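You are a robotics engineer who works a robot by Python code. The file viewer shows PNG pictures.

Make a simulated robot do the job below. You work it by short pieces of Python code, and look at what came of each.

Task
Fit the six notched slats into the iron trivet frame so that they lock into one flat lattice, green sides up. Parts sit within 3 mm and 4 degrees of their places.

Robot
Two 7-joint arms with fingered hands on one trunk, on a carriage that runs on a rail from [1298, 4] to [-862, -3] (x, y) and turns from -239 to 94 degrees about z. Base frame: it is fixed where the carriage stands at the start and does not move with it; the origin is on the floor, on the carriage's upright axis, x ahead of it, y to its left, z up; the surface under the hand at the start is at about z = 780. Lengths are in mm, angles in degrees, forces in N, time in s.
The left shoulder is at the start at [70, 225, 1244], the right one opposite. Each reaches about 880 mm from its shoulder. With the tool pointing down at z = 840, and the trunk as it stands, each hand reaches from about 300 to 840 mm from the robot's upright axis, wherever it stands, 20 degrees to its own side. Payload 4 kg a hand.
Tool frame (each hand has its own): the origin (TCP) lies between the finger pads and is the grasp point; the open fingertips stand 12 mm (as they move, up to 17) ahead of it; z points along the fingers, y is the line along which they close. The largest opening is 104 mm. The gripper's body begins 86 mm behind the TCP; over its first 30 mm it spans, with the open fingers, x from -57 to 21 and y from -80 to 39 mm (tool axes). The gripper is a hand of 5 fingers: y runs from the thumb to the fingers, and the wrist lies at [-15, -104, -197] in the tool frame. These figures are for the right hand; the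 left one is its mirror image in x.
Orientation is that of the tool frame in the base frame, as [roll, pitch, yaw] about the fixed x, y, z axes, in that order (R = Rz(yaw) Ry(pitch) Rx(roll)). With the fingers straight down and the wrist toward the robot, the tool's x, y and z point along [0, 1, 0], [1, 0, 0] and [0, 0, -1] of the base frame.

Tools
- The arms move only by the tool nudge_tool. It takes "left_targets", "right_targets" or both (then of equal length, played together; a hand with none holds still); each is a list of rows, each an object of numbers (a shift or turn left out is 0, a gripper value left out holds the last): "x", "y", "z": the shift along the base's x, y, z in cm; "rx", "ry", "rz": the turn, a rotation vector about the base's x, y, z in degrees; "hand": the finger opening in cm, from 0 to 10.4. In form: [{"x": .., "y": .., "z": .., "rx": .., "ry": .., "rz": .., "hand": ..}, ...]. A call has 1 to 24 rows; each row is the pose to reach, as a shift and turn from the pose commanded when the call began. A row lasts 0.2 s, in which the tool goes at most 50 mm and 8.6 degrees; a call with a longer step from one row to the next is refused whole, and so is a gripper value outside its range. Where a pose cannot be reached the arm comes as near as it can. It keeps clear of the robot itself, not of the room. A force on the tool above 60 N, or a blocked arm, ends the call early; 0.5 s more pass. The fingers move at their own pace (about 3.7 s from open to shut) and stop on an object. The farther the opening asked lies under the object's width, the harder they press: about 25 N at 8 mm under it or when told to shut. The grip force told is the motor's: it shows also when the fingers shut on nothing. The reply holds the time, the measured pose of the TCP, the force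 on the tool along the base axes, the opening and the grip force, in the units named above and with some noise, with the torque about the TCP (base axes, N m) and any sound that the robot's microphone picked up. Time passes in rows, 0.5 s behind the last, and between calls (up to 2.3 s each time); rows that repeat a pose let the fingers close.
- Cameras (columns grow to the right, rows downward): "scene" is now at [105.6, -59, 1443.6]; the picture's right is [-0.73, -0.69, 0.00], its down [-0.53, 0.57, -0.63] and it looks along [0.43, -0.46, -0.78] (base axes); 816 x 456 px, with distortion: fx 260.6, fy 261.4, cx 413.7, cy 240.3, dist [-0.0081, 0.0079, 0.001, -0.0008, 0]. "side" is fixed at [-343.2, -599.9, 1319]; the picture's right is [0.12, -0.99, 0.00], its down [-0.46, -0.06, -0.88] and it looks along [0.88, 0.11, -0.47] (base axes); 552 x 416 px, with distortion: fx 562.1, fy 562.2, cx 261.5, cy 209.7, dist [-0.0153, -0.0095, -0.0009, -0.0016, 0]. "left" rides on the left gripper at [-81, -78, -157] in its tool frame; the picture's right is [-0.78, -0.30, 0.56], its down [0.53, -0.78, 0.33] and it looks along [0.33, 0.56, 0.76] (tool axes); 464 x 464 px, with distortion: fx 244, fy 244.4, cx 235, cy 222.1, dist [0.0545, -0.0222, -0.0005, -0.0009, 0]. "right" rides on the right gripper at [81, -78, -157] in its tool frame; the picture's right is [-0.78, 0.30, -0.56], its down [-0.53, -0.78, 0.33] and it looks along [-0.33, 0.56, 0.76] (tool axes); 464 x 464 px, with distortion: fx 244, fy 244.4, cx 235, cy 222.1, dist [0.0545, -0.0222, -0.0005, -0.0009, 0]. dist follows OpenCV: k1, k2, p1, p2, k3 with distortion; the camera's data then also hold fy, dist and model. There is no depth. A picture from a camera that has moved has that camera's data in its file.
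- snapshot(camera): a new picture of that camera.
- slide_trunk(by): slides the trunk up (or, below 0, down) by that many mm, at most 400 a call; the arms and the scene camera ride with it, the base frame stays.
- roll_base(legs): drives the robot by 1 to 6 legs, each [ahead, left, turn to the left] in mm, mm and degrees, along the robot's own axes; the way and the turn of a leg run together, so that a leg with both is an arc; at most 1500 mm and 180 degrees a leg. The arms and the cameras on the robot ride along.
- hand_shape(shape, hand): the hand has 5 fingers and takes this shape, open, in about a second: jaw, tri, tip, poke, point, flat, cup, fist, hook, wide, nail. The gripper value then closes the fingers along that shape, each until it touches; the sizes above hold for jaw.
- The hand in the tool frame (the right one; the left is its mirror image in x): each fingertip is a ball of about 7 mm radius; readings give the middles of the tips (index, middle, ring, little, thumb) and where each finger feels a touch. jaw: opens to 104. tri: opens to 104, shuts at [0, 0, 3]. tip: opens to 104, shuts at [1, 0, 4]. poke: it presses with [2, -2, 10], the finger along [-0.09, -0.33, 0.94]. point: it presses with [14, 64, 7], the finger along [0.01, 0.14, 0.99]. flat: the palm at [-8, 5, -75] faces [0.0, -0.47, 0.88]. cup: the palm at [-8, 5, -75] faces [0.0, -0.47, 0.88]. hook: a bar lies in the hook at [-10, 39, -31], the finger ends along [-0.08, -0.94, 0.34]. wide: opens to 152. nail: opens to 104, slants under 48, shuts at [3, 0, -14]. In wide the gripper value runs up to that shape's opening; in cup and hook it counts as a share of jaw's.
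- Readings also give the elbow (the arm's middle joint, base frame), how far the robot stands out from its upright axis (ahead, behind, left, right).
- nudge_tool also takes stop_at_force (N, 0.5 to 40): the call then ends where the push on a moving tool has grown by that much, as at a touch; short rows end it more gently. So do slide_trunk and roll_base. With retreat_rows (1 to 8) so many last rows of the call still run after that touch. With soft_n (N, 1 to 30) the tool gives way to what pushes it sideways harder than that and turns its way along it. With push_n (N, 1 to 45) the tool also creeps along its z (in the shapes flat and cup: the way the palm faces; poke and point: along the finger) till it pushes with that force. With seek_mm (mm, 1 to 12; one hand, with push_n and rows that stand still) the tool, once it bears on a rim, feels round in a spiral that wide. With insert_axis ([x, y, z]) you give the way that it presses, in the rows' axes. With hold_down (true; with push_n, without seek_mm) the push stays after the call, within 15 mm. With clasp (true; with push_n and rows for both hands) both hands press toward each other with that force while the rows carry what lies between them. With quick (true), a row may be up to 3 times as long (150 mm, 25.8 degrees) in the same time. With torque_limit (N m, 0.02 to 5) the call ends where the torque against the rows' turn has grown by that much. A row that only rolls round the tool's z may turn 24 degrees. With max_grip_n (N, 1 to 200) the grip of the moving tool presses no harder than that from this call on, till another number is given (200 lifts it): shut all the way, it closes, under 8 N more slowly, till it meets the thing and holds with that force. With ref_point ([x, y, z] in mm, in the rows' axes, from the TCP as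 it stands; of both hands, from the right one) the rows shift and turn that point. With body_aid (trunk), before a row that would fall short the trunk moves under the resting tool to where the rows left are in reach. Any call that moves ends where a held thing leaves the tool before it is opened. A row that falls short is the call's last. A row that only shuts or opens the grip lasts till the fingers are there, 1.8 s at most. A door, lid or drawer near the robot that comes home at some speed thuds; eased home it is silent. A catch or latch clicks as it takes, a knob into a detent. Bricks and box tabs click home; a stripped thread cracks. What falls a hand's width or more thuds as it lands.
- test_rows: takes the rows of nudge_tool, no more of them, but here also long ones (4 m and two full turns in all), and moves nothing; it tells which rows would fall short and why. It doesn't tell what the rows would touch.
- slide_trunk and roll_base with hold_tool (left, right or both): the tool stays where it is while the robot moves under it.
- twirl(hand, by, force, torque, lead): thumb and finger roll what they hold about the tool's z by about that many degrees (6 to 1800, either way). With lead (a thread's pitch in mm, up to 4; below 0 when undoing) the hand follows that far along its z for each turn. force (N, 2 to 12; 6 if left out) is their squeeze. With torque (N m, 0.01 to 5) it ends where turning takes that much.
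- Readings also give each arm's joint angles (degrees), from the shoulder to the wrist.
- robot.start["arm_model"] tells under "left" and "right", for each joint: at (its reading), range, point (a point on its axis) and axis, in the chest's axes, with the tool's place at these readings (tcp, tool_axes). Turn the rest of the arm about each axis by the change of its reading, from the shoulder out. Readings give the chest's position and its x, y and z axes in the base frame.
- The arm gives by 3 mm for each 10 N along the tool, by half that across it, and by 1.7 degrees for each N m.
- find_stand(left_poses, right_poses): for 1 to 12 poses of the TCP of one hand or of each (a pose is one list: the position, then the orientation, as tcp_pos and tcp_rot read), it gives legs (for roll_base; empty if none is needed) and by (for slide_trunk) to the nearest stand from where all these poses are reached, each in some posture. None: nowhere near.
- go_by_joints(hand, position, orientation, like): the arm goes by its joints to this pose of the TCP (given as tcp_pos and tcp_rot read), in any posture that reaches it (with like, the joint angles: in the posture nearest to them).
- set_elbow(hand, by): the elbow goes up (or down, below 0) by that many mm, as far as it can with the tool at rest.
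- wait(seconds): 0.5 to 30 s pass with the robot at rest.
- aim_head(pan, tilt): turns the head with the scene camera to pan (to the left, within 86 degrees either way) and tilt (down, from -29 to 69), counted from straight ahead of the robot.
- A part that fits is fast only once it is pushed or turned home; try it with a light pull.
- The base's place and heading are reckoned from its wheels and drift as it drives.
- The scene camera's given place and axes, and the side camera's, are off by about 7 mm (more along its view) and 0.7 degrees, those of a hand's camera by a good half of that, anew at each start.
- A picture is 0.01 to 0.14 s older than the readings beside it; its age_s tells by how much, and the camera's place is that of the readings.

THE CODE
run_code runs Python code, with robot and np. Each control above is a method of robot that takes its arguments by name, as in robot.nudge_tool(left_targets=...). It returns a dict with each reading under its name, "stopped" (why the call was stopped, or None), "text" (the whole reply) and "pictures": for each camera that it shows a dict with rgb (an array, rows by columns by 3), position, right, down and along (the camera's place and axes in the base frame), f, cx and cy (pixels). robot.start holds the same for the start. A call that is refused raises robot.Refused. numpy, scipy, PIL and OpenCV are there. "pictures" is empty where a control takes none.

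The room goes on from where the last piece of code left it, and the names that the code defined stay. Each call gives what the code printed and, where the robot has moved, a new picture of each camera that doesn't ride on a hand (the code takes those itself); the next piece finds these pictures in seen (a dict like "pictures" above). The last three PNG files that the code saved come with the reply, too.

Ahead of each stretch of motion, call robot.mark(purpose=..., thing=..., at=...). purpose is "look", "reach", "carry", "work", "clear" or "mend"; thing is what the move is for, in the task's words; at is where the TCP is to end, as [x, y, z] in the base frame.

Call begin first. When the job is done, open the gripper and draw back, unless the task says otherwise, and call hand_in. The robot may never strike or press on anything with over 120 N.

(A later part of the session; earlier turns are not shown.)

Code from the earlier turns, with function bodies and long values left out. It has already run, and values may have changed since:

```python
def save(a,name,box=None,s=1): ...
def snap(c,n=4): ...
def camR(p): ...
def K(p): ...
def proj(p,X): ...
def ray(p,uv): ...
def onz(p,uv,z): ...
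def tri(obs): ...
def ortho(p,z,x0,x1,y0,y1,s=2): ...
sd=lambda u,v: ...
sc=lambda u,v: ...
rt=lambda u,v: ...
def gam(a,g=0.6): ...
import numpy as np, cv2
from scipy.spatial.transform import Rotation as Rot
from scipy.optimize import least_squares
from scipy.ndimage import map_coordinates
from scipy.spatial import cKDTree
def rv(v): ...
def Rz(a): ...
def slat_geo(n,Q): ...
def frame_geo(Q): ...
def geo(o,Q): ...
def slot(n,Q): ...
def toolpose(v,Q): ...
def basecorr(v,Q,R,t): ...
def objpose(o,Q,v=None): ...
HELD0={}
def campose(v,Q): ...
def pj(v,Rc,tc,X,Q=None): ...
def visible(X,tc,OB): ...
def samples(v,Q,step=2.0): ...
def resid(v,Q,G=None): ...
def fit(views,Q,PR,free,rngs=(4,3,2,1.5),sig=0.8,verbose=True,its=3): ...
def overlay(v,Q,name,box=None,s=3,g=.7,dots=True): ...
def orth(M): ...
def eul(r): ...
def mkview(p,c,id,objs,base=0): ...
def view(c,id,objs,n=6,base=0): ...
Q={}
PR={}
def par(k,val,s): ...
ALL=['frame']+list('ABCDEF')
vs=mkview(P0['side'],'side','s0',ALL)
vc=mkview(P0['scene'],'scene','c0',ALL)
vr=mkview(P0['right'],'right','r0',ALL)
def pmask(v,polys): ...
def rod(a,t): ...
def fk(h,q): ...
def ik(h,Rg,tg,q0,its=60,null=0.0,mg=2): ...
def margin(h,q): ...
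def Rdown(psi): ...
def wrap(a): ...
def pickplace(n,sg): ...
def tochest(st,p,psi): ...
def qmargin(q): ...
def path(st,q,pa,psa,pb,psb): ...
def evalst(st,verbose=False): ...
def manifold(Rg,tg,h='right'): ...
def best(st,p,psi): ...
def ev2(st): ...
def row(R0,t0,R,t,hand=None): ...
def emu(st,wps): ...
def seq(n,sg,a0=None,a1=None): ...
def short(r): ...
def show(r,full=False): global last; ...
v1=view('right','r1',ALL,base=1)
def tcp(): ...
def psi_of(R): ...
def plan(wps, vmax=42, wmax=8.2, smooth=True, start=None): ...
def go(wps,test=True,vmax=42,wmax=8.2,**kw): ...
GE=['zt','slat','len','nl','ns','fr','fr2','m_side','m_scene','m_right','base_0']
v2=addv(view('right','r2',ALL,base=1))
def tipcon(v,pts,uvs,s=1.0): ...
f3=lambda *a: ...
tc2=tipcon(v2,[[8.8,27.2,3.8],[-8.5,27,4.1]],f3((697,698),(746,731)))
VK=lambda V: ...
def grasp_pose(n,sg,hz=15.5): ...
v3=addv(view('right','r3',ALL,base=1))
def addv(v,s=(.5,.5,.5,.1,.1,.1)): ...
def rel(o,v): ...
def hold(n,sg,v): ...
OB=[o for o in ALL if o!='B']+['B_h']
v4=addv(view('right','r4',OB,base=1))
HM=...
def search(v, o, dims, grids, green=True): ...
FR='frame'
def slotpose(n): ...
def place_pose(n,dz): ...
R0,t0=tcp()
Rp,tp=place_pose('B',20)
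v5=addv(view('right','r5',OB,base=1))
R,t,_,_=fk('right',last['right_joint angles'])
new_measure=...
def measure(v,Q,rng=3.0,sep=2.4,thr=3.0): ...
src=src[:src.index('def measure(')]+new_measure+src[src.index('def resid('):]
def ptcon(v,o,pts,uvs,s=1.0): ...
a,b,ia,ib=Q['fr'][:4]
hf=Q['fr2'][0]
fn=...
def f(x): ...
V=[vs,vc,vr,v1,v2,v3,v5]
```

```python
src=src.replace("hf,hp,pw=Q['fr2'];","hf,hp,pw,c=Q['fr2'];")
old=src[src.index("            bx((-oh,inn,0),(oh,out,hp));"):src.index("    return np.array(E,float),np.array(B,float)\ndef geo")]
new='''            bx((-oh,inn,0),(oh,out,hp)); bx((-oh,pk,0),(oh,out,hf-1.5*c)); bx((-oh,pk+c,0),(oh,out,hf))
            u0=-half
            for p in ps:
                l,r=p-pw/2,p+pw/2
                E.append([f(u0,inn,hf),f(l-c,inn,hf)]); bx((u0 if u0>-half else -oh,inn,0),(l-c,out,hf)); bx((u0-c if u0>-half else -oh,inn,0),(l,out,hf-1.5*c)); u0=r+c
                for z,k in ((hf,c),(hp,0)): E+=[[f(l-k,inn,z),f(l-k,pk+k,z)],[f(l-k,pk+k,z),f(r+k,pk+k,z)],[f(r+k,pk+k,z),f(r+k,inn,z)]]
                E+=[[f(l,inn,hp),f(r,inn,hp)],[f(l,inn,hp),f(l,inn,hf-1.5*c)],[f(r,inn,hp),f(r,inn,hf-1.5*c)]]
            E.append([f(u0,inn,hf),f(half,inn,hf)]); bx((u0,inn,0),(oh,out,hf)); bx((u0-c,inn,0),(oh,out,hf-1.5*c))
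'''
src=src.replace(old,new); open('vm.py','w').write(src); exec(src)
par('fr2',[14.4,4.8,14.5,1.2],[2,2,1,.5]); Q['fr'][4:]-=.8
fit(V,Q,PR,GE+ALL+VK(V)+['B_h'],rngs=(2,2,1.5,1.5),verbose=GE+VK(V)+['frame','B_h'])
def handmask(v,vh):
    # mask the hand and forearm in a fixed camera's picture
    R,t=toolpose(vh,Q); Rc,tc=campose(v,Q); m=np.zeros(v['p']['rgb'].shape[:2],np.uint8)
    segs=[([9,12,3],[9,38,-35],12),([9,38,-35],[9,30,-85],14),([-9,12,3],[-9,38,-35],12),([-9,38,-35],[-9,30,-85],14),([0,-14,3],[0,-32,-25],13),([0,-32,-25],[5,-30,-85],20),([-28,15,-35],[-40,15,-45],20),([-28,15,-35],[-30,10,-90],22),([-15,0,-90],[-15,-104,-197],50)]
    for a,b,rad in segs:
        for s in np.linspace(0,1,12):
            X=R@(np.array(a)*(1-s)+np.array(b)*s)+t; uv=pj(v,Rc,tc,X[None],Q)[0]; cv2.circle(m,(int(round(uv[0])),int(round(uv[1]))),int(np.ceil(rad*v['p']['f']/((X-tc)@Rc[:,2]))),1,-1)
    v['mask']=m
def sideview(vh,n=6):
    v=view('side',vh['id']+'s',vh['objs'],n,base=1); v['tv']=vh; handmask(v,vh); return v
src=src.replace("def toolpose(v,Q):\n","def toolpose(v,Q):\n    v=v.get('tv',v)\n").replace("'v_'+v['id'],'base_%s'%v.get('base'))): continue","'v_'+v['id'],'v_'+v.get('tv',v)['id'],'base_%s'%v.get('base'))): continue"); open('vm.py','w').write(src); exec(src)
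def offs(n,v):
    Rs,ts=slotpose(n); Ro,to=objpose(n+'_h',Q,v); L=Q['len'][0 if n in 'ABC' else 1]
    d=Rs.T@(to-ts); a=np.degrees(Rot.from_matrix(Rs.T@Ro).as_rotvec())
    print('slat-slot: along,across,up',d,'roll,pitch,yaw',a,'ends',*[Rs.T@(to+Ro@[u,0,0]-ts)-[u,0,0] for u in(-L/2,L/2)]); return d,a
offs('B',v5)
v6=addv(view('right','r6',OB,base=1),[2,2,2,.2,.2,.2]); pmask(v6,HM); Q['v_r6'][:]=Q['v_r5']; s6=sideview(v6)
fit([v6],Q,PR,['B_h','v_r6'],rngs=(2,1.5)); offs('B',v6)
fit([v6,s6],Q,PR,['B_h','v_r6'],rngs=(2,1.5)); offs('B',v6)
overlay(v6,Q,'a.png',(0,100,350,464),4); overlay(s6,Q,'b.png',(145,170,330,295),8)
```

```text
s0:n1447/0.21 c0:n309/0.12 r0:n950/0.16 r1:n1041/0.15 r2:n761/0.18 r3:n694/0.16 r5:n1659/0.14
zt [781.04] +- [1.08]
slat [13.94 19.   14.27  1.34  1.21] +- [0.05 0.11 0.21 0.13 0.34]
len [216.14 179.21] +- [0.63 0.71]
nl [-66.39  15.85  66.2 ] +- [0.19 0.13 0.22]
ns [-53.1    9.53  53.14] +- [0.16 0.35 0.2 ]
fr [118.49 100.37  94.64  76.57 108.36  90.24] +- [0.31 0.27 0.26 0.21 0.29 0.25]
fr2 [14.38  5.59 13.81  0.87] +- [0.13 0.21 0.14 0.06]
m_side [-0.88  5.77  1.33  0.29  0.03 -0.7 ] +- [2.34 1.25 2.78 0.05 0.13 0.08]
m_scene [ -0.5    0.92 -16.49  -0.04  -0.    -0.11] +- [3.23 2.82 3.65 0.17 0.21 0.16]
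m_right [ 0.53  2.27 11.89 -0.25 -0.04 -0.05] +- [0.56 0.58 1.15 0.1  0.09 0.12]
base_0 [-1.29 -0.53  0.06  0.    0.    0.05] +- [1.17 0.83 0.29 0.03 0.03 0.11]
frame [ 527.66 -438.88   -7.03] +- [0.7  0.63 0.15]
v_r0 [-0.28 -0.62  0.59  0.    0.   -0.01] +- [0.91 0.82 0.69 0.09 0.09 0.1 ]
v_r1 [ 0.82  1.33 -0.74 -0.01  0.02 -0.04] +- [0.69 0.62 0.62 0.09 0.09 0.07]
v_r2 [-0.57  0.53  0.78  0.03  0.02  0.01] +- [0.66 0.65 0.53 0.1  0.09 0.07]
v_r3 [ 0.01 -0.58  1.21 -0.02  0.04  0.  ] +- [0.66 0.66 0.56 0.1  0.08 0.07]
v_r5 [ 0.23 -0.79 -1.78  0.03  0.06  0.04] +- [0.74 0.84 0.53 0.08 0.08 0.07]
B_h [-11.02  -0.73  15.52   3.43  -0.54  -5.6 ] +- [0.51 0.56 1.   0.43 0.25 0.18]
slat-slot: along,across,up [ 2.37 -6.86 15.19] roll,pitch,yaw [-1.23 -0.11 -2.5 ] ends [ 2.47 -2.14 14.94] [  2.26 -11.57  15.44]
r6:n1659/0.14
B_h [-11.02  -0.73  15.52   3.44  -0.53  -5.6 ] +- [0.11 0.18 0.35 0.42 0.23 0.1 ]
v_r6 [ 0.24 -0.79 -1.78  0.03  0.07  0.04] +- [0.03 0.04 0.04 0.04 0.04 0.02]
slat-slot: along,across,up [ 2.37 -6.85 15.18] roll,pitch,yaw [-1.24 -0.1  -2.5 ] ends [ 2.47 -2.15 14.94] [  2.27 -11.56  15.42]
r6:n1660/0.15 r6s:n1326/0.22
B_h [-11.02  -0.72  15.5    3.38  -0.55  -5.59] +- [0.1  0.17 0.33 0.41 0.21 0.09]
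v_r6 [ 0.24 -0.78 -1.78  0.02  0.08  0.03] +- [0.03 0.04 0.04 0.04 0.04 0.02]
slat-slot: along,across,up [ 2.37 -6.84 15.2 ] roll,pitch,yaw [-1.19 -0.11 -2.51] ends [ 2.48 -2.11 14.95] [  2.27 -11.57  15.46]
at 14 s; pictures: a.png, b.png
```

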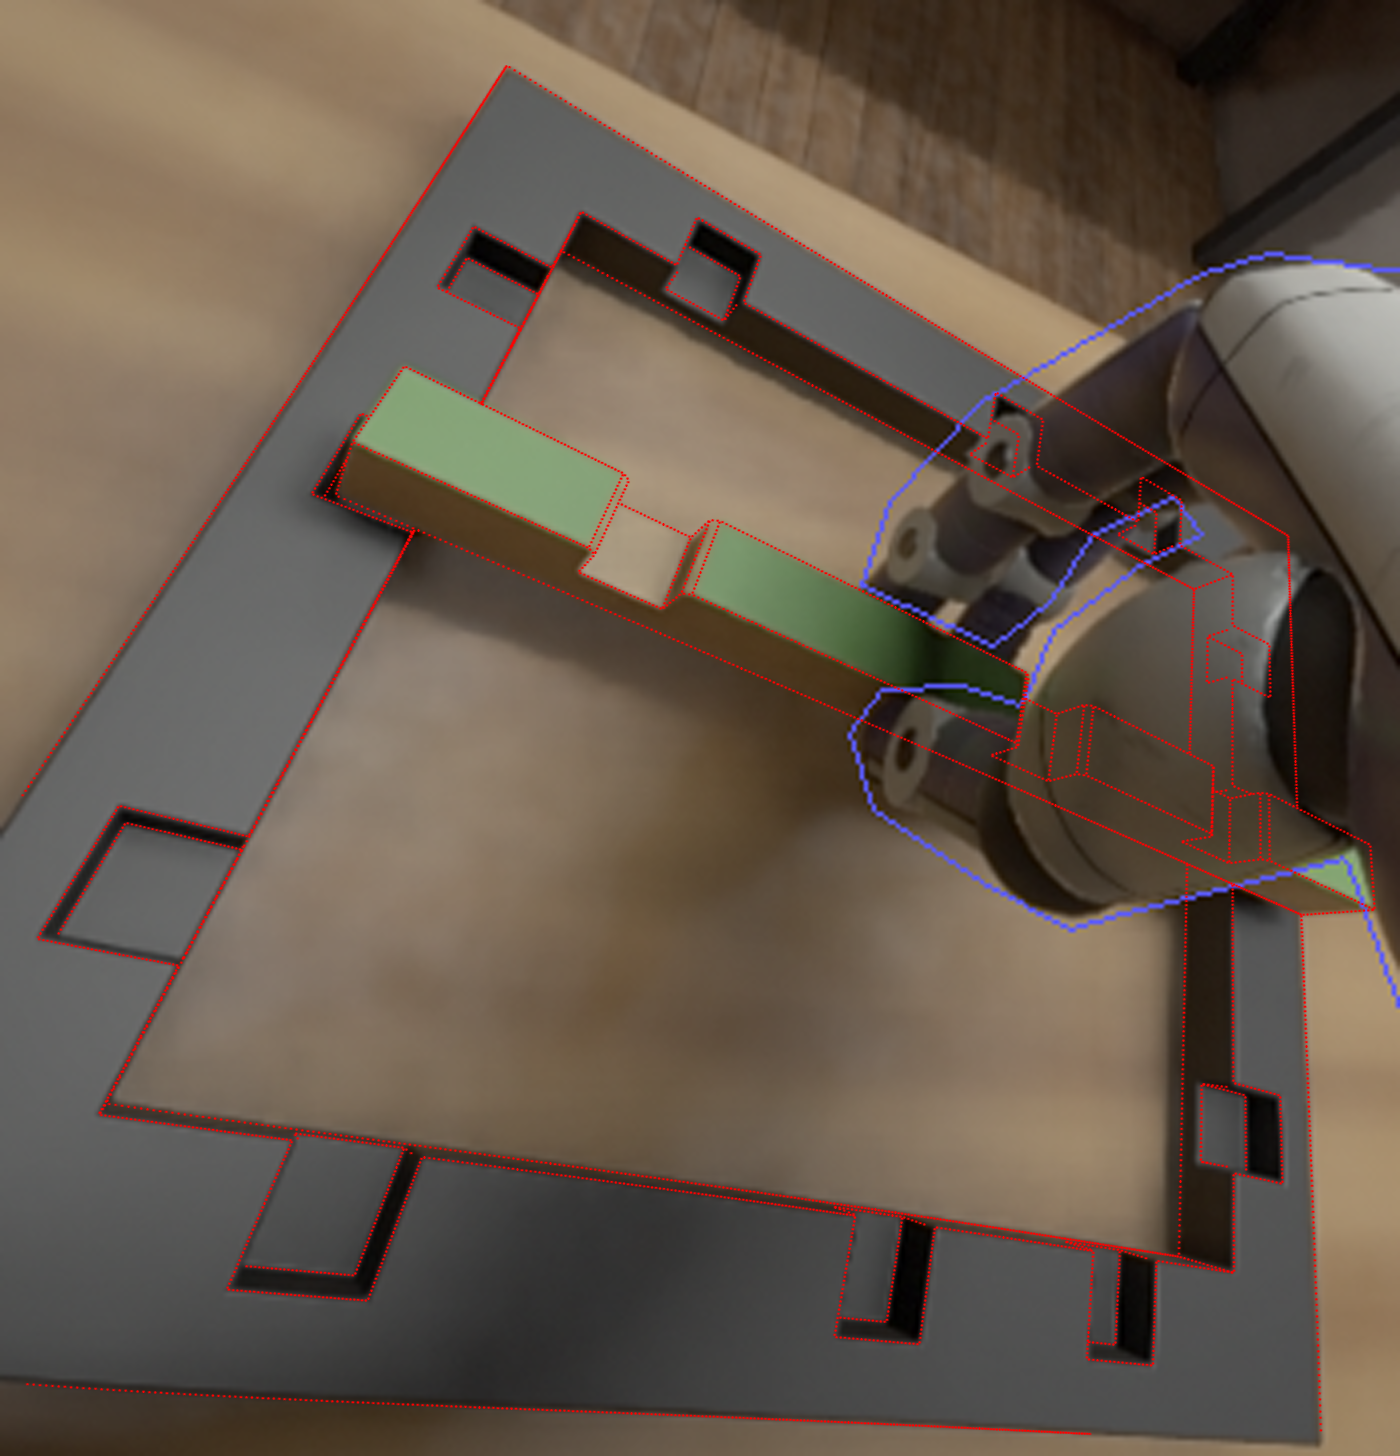

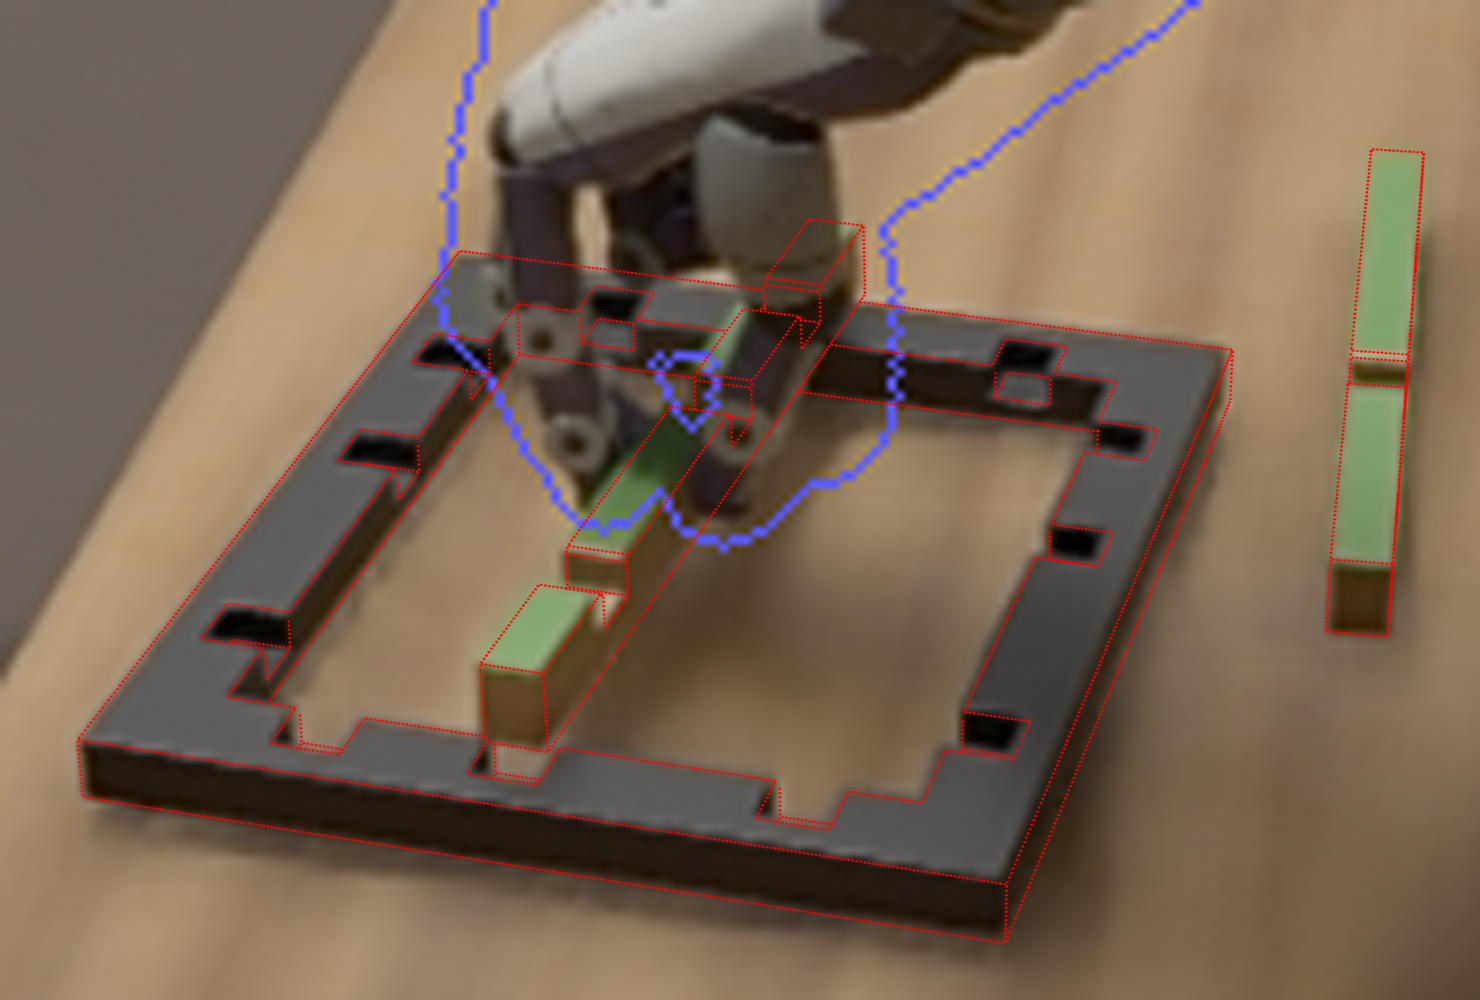

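```python
cnt=[6]
def look(n=None,side=True,wide=False,mask=None,verbose=False):
    cnt[0]+=1; v=addv(view('right','r%d'%cnt[0],OB,base=1),[3,3,3,.25,.25,.25]); pmask(v,mask or HM); k='v_'+v['id']; Q[k][:]=Q['v_'+LV[-1]['id']]
    fr=[k]+([n+'_h'] if n else [])
    if n:
        if wide: search(v,n+'_h',(0,1,5),(np.arange(-3,3.1,1),np.arange(-5,5.1,1),np.arange(-14,14.1,.7)))
        PR[n+'_h']=(Q[n+'_h'].copy(),[3,3,2,6,4,4])
    fit([v],Q,PR,fr,rngs=(5,4,3,2,1.5),verbose=False); W=[v]
    if side: v['side']=sideview(v); W.append(v['side'])
    fit(W,Q,PR,fr,rngs=(2,1.5)); LV.append(v)
    if n: offs(n,v)
    return v
LV=[v6]
def relrows(v,poses,hand=None):
    R0,t0=toolpose(v,Q); return [row(R0,t0,R,t,hand) for R,t in poses]
def scale(r,s): return {k:(x*s if k!='hand' else x) for k,x in r.items()}
robot.mark(purpose='carry',thing='long slat with three top notches',at=[float(x) for x in place_pose('B',0)[1]])
rw=relrows(v6,[place_pose('B',12)])[0]; print(rw)
r=robot.nudge_tool(right_targets=[scale(rw,.5),scale(rw,.9),rw]); show(r)
v=look('B'); overlay(v,Q,'a.png',(0,100,350,464),4)
```

```text
{'x': -0.16395851860908123, 'y': 0.6288590366767892, 'z': -0.31540476761691705, 'rx': 1.1975723611004567, 'ry': -0.03759408420812458, 'rz': 2.50855582320408}
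stopped: None time_s=14.8 tcp_pos=[519.8, -426.1, 816.4] tcp_rot=[176.5, -0.7, 167.3] contact_force=[0.5, 0.8, -0.3] torque=[0.03, -0.01, 0.0] grip_width=3.3 grip_force=24.9 joint angles=[31.5, 89.2, -74.8, 96.1, 140.1, -46.1, -107.9]
    {'right_fingertips': [[9.7, 7.7, 4.7], [-9.8, 10.3, 3.3], [-25.4, -4.0, -65.7], [-36.8, -4.6, -70.7], [0.1, -14.1, 3.2]], 'right_touch': [[9.3, 4.0, 5.3], [-10.3, 5.9, 3.0], None, None, [0.4, -9.2, 3.2]], "right joints allow a turn about the tool's z of": [70.0, -130.0]}
r7:n1524/0.14 r7s:n1324/0.23
v_r7 [-0.24 -2.64 -1.71 -0.09  0.12 -0.06] +- [0.03 0.04 0.05 0.04 0.04 0.02]
B_h [-10.87  -0.77  15.49   3.14  -0.58  -5.15] +- [0.1  0.17 0.33 0.4  0.23 0.1 ]
slat-slot: along,across,up [ 0.85 -1.38 13.34] roll,pitch,yaw [ 0.25  0.07 -0.68] ends [ 0.86 -0.11 13.48] [ 0.84 -2.66 13.2 ]
at 15 s; pictures: scene, side, a.png
```

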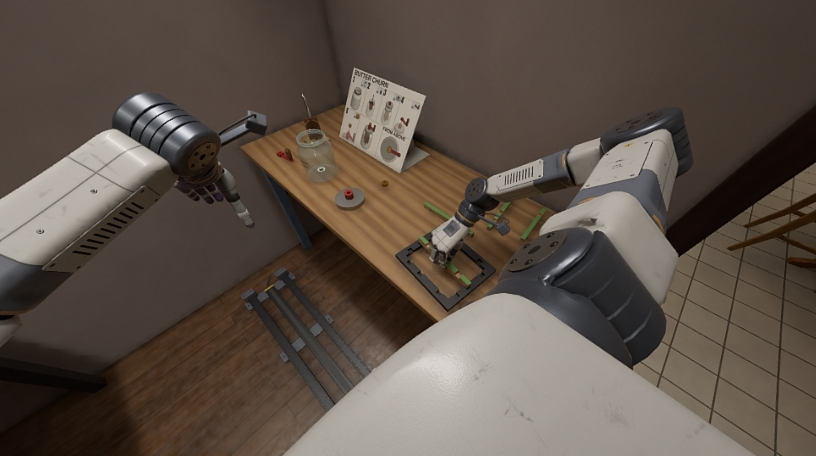

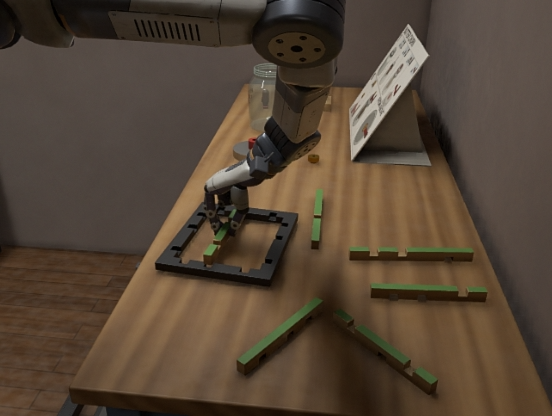

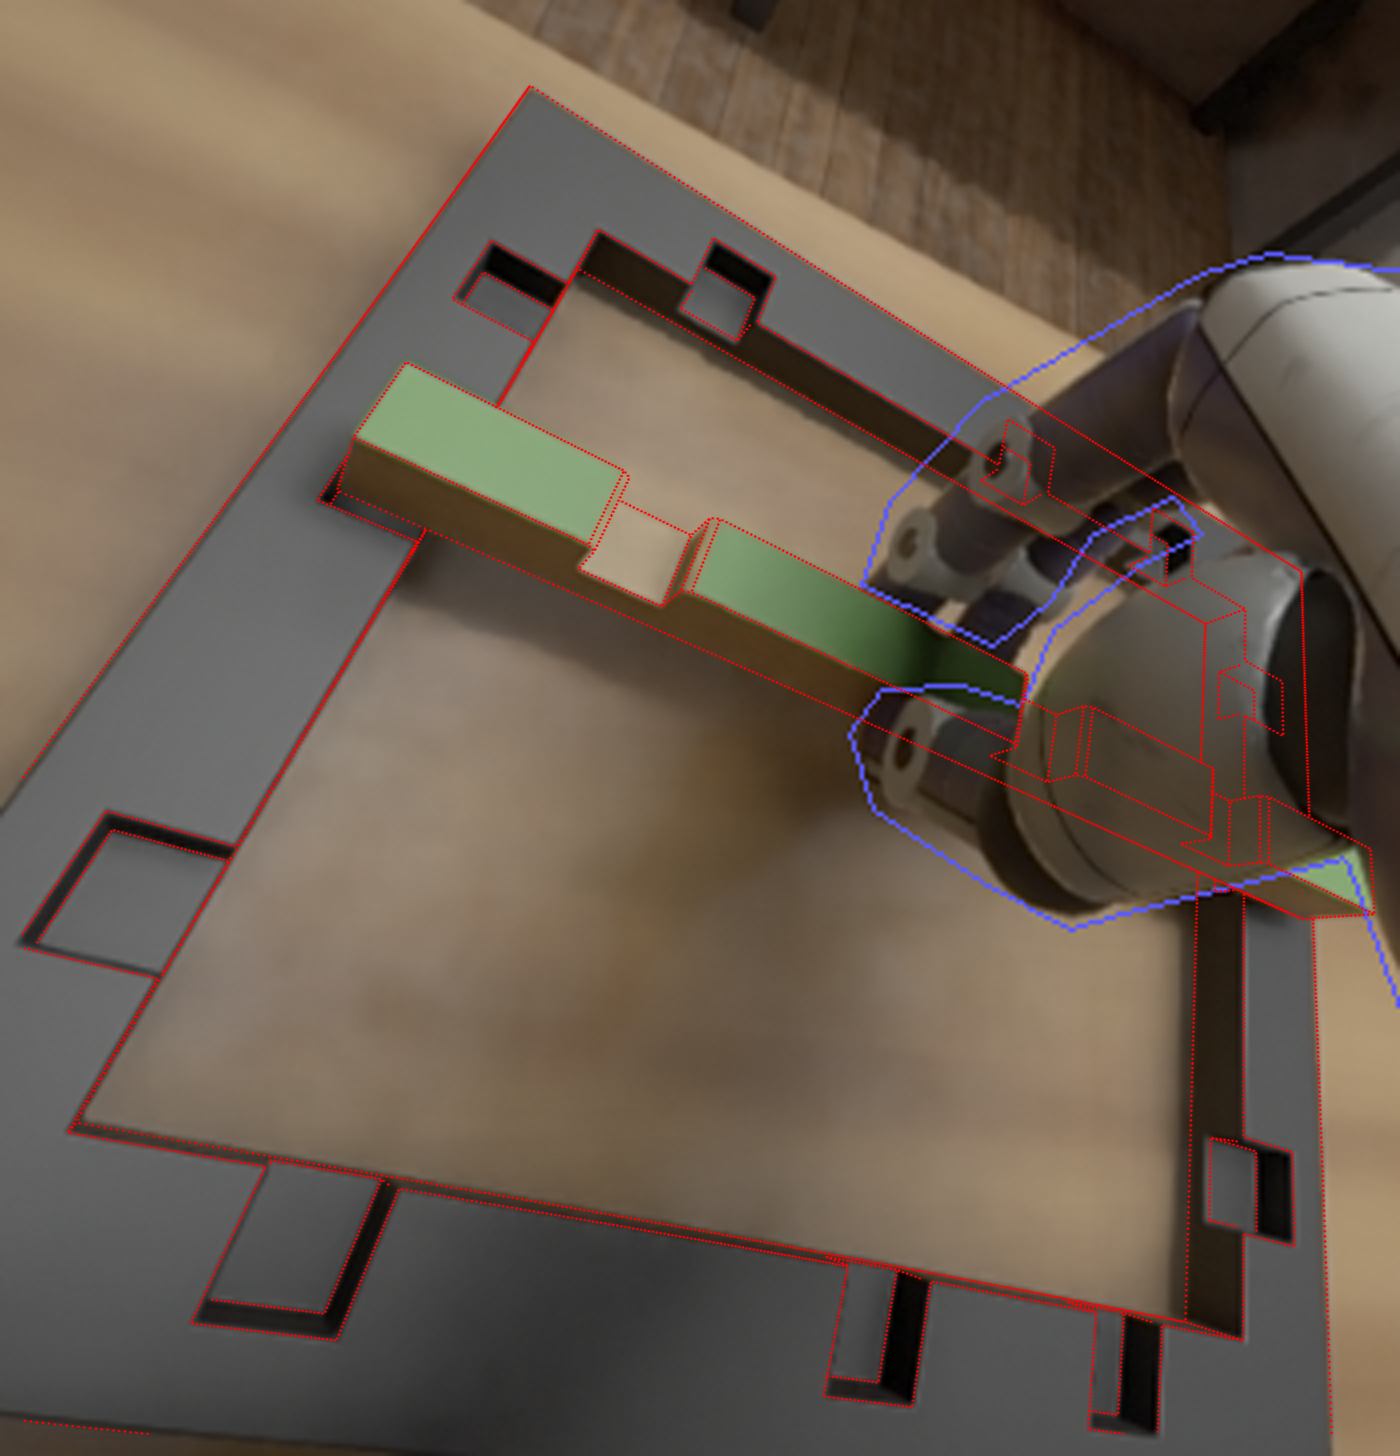

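```python
rw=relrows(v,[place_pose('B',10)])[0]; print(rw)
r=robot.nudge_tool(right_targets=[scale(rw,.7),rw]); show(r)
v=look('B')
```

```text
{'x': -0.07128387441678115, 'y': 0.14252700200185586, 'z': -0.33576317514438186, 'rx': -0.25603832445466274, 'ry': -0.04327203173786068, 'rz': 0.677046388843501}
stopped: None time_s=15.4 tcp_pos=[520.1, -424.3, 814.4] tcp_rot=[176.5, -0.8, 167.9] contact_force=[0.7, 0.3, -0.9] torque=[0.01, 0.01, -0.02] grip_width=3.0 grip_force=25.0 joint angles=[31.4, 88.7, -74.8, 95.9, 139.7, -46.3, -108.1]
    {'right_fingertips': [[9.7, 7.7, 4.7], [-9.8, 10.3, 3.3], [-25.4, -4.0, -65.7], [-36.8, -4.6, -70.7], [0.1, -14.1, 3.2]], 'right_touch': [[10.6, 3.3, 5.1], [-10.1, 5.5, 2.9], None, None, [0.1, -9.1, 3.1]], "right joints allow a turn about the tool's z of": [70.0, -130.0]}
r8:n1592/0.16 r8s:n1306/0.23
v_r8 [-1.35 -3.49 -1.2  -0.02  0.18 -0.07] +- [0.03 0.04 0.04 0.04 0.04 0.02]
B_h [-10.88  -0.86  15.55   3.02  -0.17  -5.36] +- [0.1  0.16 0.34 0.37 0.24 0.1 ]
slat-slot: along,across,up [ 0.36  0.32 10.33] roll,pitch,yaw [0.37 0.52 0.22] ends [ 0.37 -0.09 11.3 ] [0.36 0.74 9.35]
at 15 s; pictures: scene, side
```

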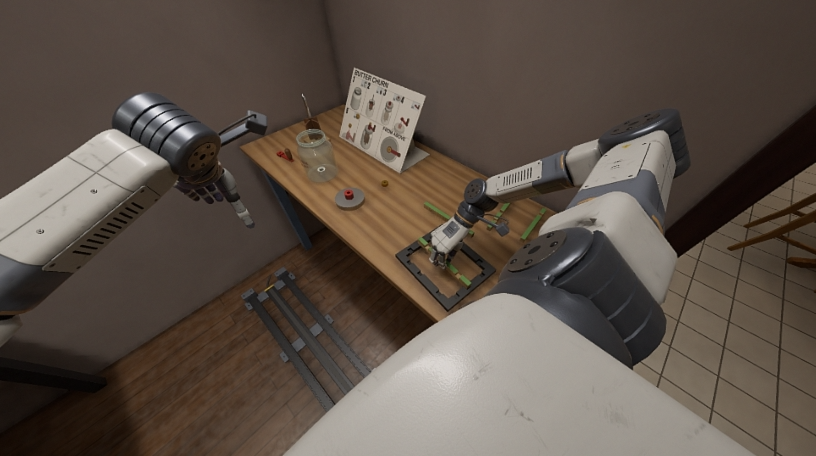

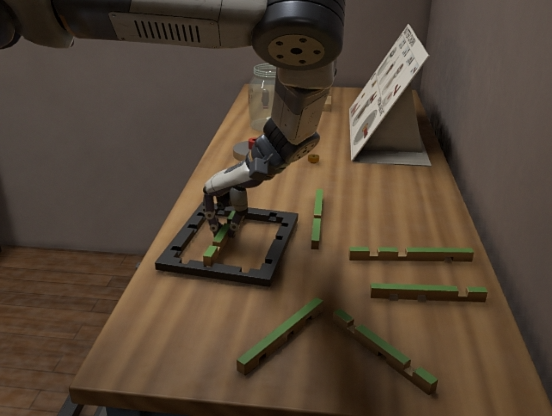

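```python
NAME={'B':'long slat with three top notches','E':'short slat with two top notches','C':'long slat with two top notches','D':'short slat with one top notch','A':'long slat with one top notch','F':'short slat with three bottom notches'}
def mark(p,n,t): robot.mark(purpose=p,thing=NAME.get(n,n),at=[round(float(x),1) for x in t])
def insert(n,v,gain=.7,over=2.5,f=8,step=2.0):
    d,a=offs(n,v); rw=scale(relrows(v,[place_pose(n,d[2])])[0],gain); rows=[]
    k=int(np.ceil((d[2]+over)/step))
    for z in np.linspace(0,-(d[2]+over),k+1)[1:]:
        q=dict(rw); q['z']+=z/10; rows.append(q)
    mark('work',n,place_pose(n,0)[1])
    r=robot.nudge_tool(right_targets=rows,stop_at_force=f); show(r); return r
insert('B',v); v=look('B'); overlay(v,Q,'a.png',(0,100,350,464),4); overlay(v['side'],Q,'b.png',(145,170,330,295),8,dots=False)
```

```text
slat-slot: along,across,up [ 0.36  0.32 10.33] roll,pitch,yaw [0.37 0.52 0.22] ends [ 0.37 -0.09 11.3 ] [0.36 0.74 9.35]
stopped: stopped in row 4 (right hand): the force on the tool changed by as much as was asked; the commanded pose now lies on the row's line, as far along as the tool got time_s=16.7 tcp_pos=[518.2, -423.1, 813.7] tcp_rot=[176.8, -0.4, 167.9] contact_force=[0.6, -0.7, 0.8] torque=[-0.01, -0.02, 0.01] grip_width=3.8 grip_force=24.7 joint angles=[31.2, 88.7, -74.7, 96.4, 139.2, -45.5, -107.9]
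    {'right_fingertips': [[10.2, 7.1, 4.3], [-9.8, 10.3, 3.3], [-25.4, -4.0, -65.7], [-36.8, -4.6, -70.7], [-0.2, -14.3, 2.6]], 'right_touch': [[9.5, 4.1, 5.1], [-10.5, 6.1, 3.3], None, None, [0.6, -11.1, 3.1]], "right joints allow a turn about the tool's z of": [70.0, -130.0], 'stopped in row 4 (right hand)': "the force on the tool changed by as much as was asked; the commanded pose now lies on the row's line, as far along as the tool got"}
r9:n1390/0.22 r9s:n1311/0.23
v_r9 [-0.75 -3.3  -0.28  0.38  0.14 -0.08] +- [0.04 0.05 0.05 0.05 0.05 0.02]
B_h [-10.89  -0.82  15.43   1.46   0.22  -5.76] +- [0.11 0.18 0.37 0.42 0.27 0.11]
slat-slot: along,across,up [ 0.46  0.31 10.52] roll,pitch,yaw [2.13 0.62 0.61] ends [ 0.47 -0.87 11.66] [0.44 1.48 9.38]
at 17 s; pictures: scene, side, a.png, b.png
```

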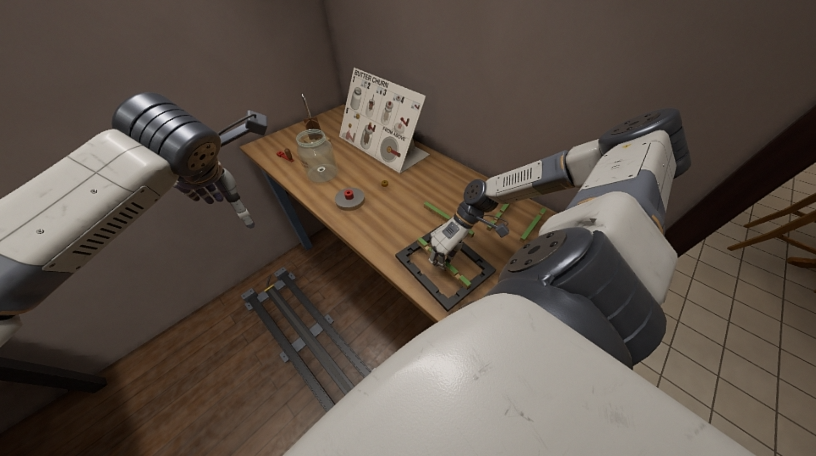

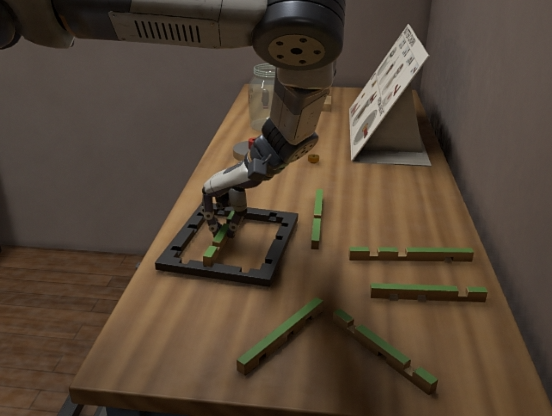

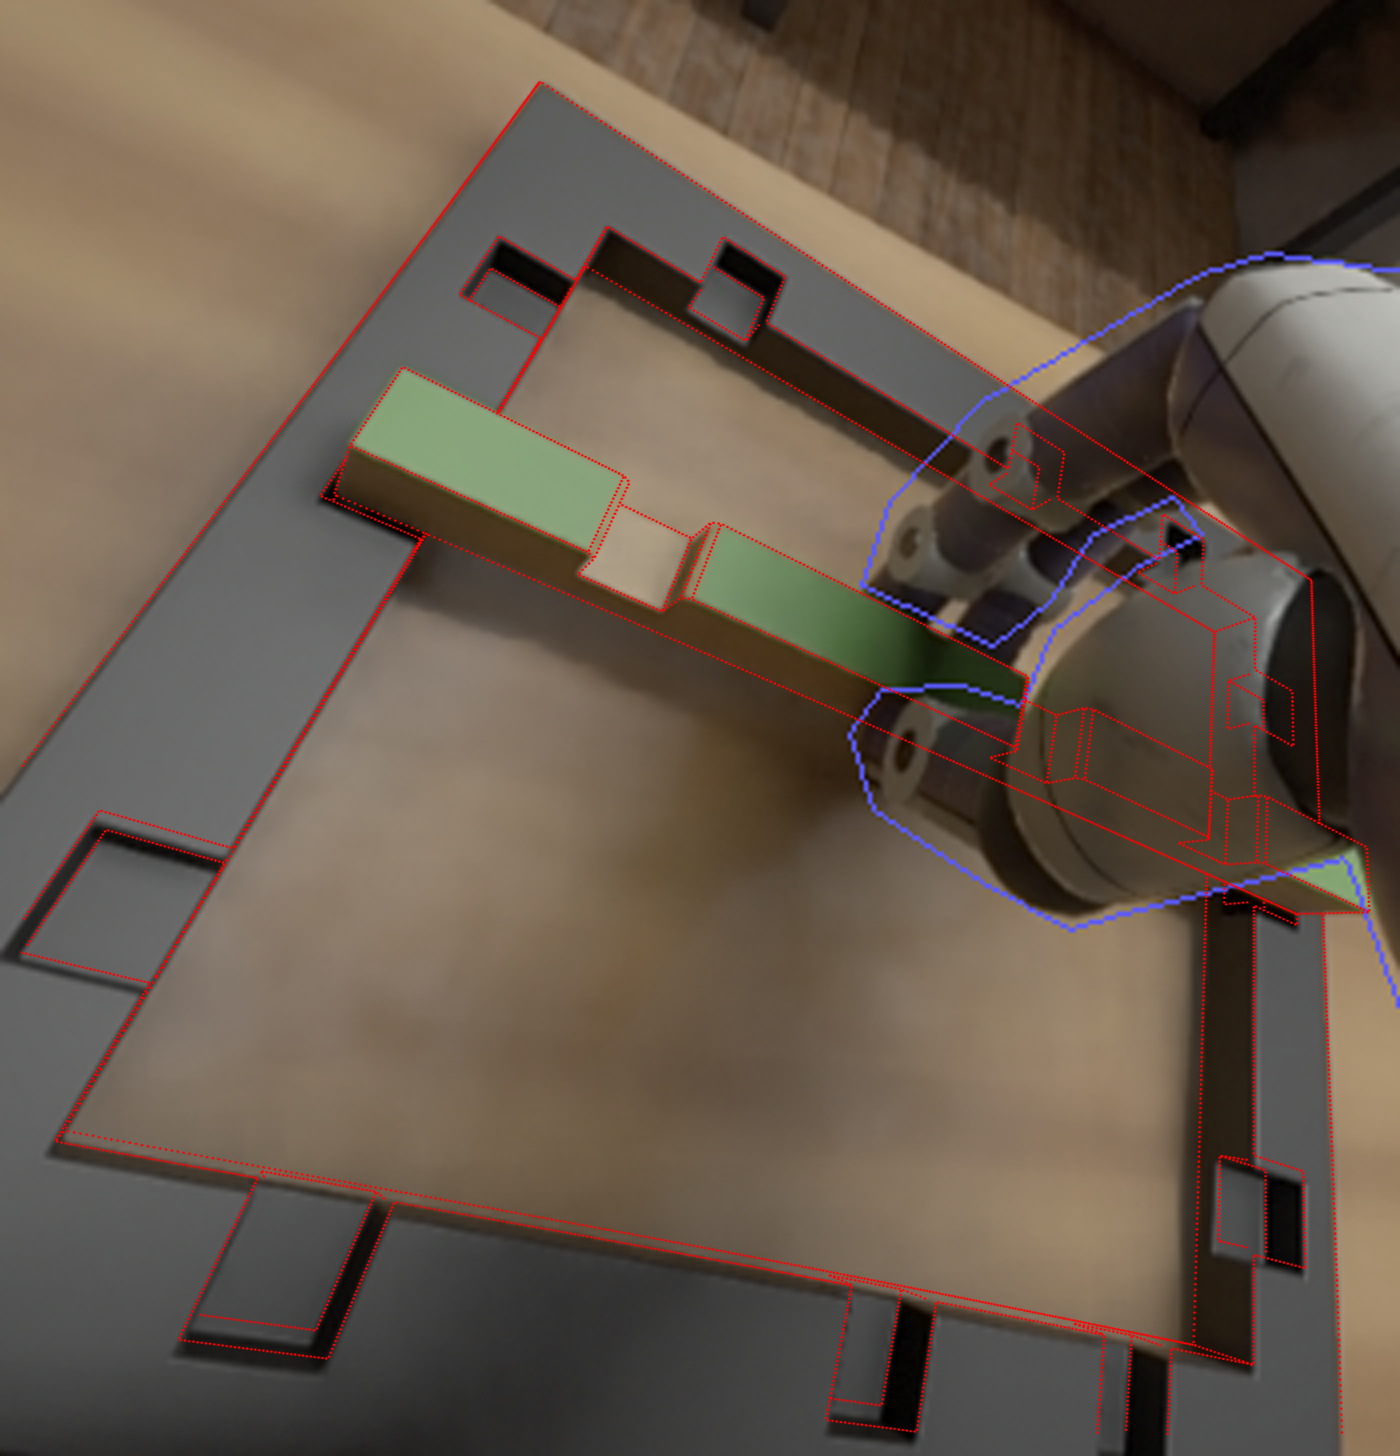

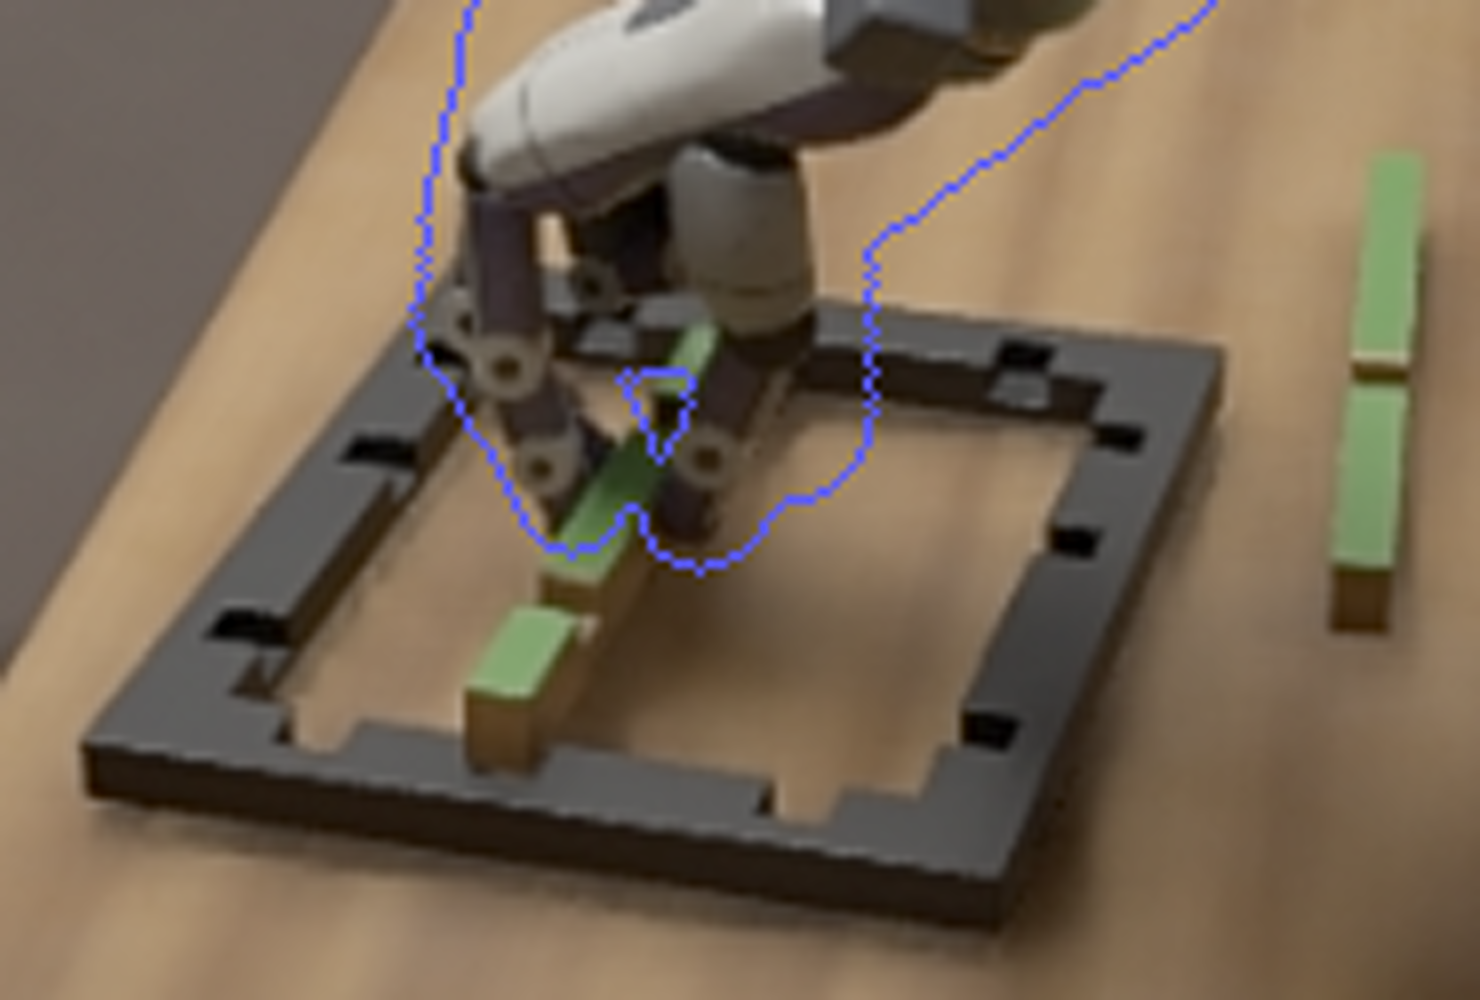

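```python
def coarse(v,rng=5,step=1.0,sig=1.0):
    k='v_'+v['id']; S=samples(v,Q,4); keep=np.array(['_h' not in v['objs'][int(i)] for i in S[:,0]])
    keep&=v['mask'][S[:,4].round().astype(int),S[:,3].round().astype(int)]==0; S=S[keep]
    X=np.zeros((len(S),3))
    for oi,o in enumerate(v['objs']):
        m=S[:,0]==oi; E=geo(o,Q)[0][S[m,1].astype(int)]; R,t=objpose(o,Q,v); X[m]=(E[:,0]+(E[:,1]-E[:,0])*S[m,2,None])@R.T+t
    f=cv2.GaussianBlur(np.sqrt(v['p']['rgbf']),(0,0),sig); gx=cv2.Sobel(f,-1,1,0)/8; gy=cv2.Sobel(f,-1,0,1)/8; N=np.c_[-S[:,6],S[:,5]]
    Rc,tc=campose(v,Q); g=np.arange(-rng,rng+.01,step); D=np.array(np.meshgrid(g,g,g)).reshape(3,-1).T
    uv=pj(v,Rc,tc,(X[None]-D[:,None]).reshape(-1,3),Q).reshape(len(D),-1,2).astype(np.float32)
    a=cv2.remap(gx,uv[...,0],uv[...,1],cv2.INTER_LINEAR)*N[None,:,0,None]+cv2.remap(gy,uv[...,0],uv[...,1],cv2.INTER_LINEAR)*N[None,:,1,None]
    s=np.sqrt(np.linalg.norm(a,axis=2)).sum(1); Q[k][:3]+=D[s.argmax()]
def refit(v,n=None,wide=False,extra=()):
    k='v_'+v['id']; Q[k][3:]=0; fr=[k]+([n+'_h'] if n else [])+list(extra)
    if n:
        if wide: search(v,n+'_h',(0,1,5),(np.arange(-3,3.1,1),np.arange(-5,5.1,1),np.arange(-14,14.1,.7)))
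        PR[n+'_h']=(Q[n+'_h'].copy(),[3,3,2,6,4,4])
    coarse(v,5,1,1.2); coarse(v,1.2,.3,.6)
    fit([v],Q,PR,fr,rngs=(2.5,2,2,1.5),verbose=False); W=[v]
    if 'side' in v: handmask(v['side'],v); W.append(v['side'])
    fit(W,Q,PR,fr,rngs=(2,1.5))
    if n: offs(n,v)
def look(n=None,side=True,wide=False,mask=None,extra=()):
    cnt[0]+=1; v=addv(view('right','r%d'%cnt[0],OB,base=1),[3,3,3,.25,.25,.25]); pmask(v,mask or HM); Q['v_'+v['id']][:]=Q['v_'+LV[-1]['id']]*.5
    if side: v['side']=sideview(v)
    refit(v,n,wide,extra); LV.append(v); return v
for w in LV[-3:]: refit(w,'B'); print('   true tool',toolpose(w,Q)[1],'cam-derived',w['tt'])
v=look('B'); print('   true tool',toolpose(v,Q)[1],'cam-derived',v['tt'])
overlay(v,Q,'a.png',(0,100,350,464),4); overlay(v,Q,'b.png',(65,180,145,250),14,dots=False,g=.5);  overlay(v,Q,'c.png',(280,290,360,360),14,dots=False,g=.5)
```

```text
r7:n1524/0.14 r7s:n1324/0.23
v_r7 [-0.24 -2.64 -1.71 -0.09  0.12 -0.06] +- [0.03 0.04 0.05 0.04 0.04 0.02]
B_h [-10.87  -0.77  15.49   3.12  -0.57  -5.15] +- [0.1  0.17 0.33 0.4  0.23 0.1 ]
slat-slot: along,across,up [ 0.85 -1.38 13.34] roll,pitch,yaw [ 0.26  0.08 -0.68] ends [ 0.86 -0.11 13.49] [ 0.84 -2.66 13.2 ]
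   true tool [ 519.09 -428.67  815.64] cam-derived [ 519.33 -426.04  817.35]
r8:n1592/0.16 r8s:n1306/0.23
v_r8 [-1.35 -3.49 -1.2  -0.02  0.18 -0.07] +- [0.03 0.04 0.04 0.04 0.04 0.02]
B_h [-10.88  -0.86  15.55   3.02  -0.17  -5.36] +- [0.1  0.16 0.34 0.37 0.24 0.1 ]
slat-slot: along,across,up [ 0.36  0.32 10.33] roll,pitch,yaw [0.37 0.52 0.22] ends [ 0.37 -0.09 11.31] [0.36 0.74 9.35]
   true tool [ 518.81 -426.95  812.7 ] cam-derived [ 520.17 -423.46  813.9 ]
r9:n1656/0.19 r9s:n1315/0.23
v_r9 [-0.75 -1.67 -1.04 -0.08  0.03 -0.03] +- [0.03 0.04 0.04 0.04 0.04 0.02]
B_h [-10.9   -0.79  15.43   1.33   0.18  -5.73] +- [0.11 0.16 0.36 0.36 0.26 0.1 ]
slat-slot: along,across,up [0.32 1.84 9.8 ] roll,pitch,yaw [1.8  0.41 0.64] ends [ 0.33  0.62 10.55] [0.31 3.07 9.05]
   true tool [ 518.83 -425.42  811.97] cam-derived [ 519.57 -423.75  813.02]
r10:n1656/0.19 r10s:n1313/0.22
v_r10 [-0.75 -1.67 -1.04 -0.08  0.03 -0.03] +- [0.03 0.04 0.04 0.04 0.04 0.02]
B_h [-10.9   -0.8   15.41   1.35   0.18  -5.73] +- [0.11 0.16 0.36 0.36 0.26 0.1 ]
slat-slot: along,across,up [0.32 1.83 9.81] roll,pitch,yaw [1.79 0.41 0.64] ends [ 0.33  0.61 10.56] [0.31 3.06 9.06]
   true tool [ 518.83 -425.42  811.97] cam-derived [ 519.57 -423.75  813.02]
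at 17 s; pictures: a.png, b.png, c.png
```

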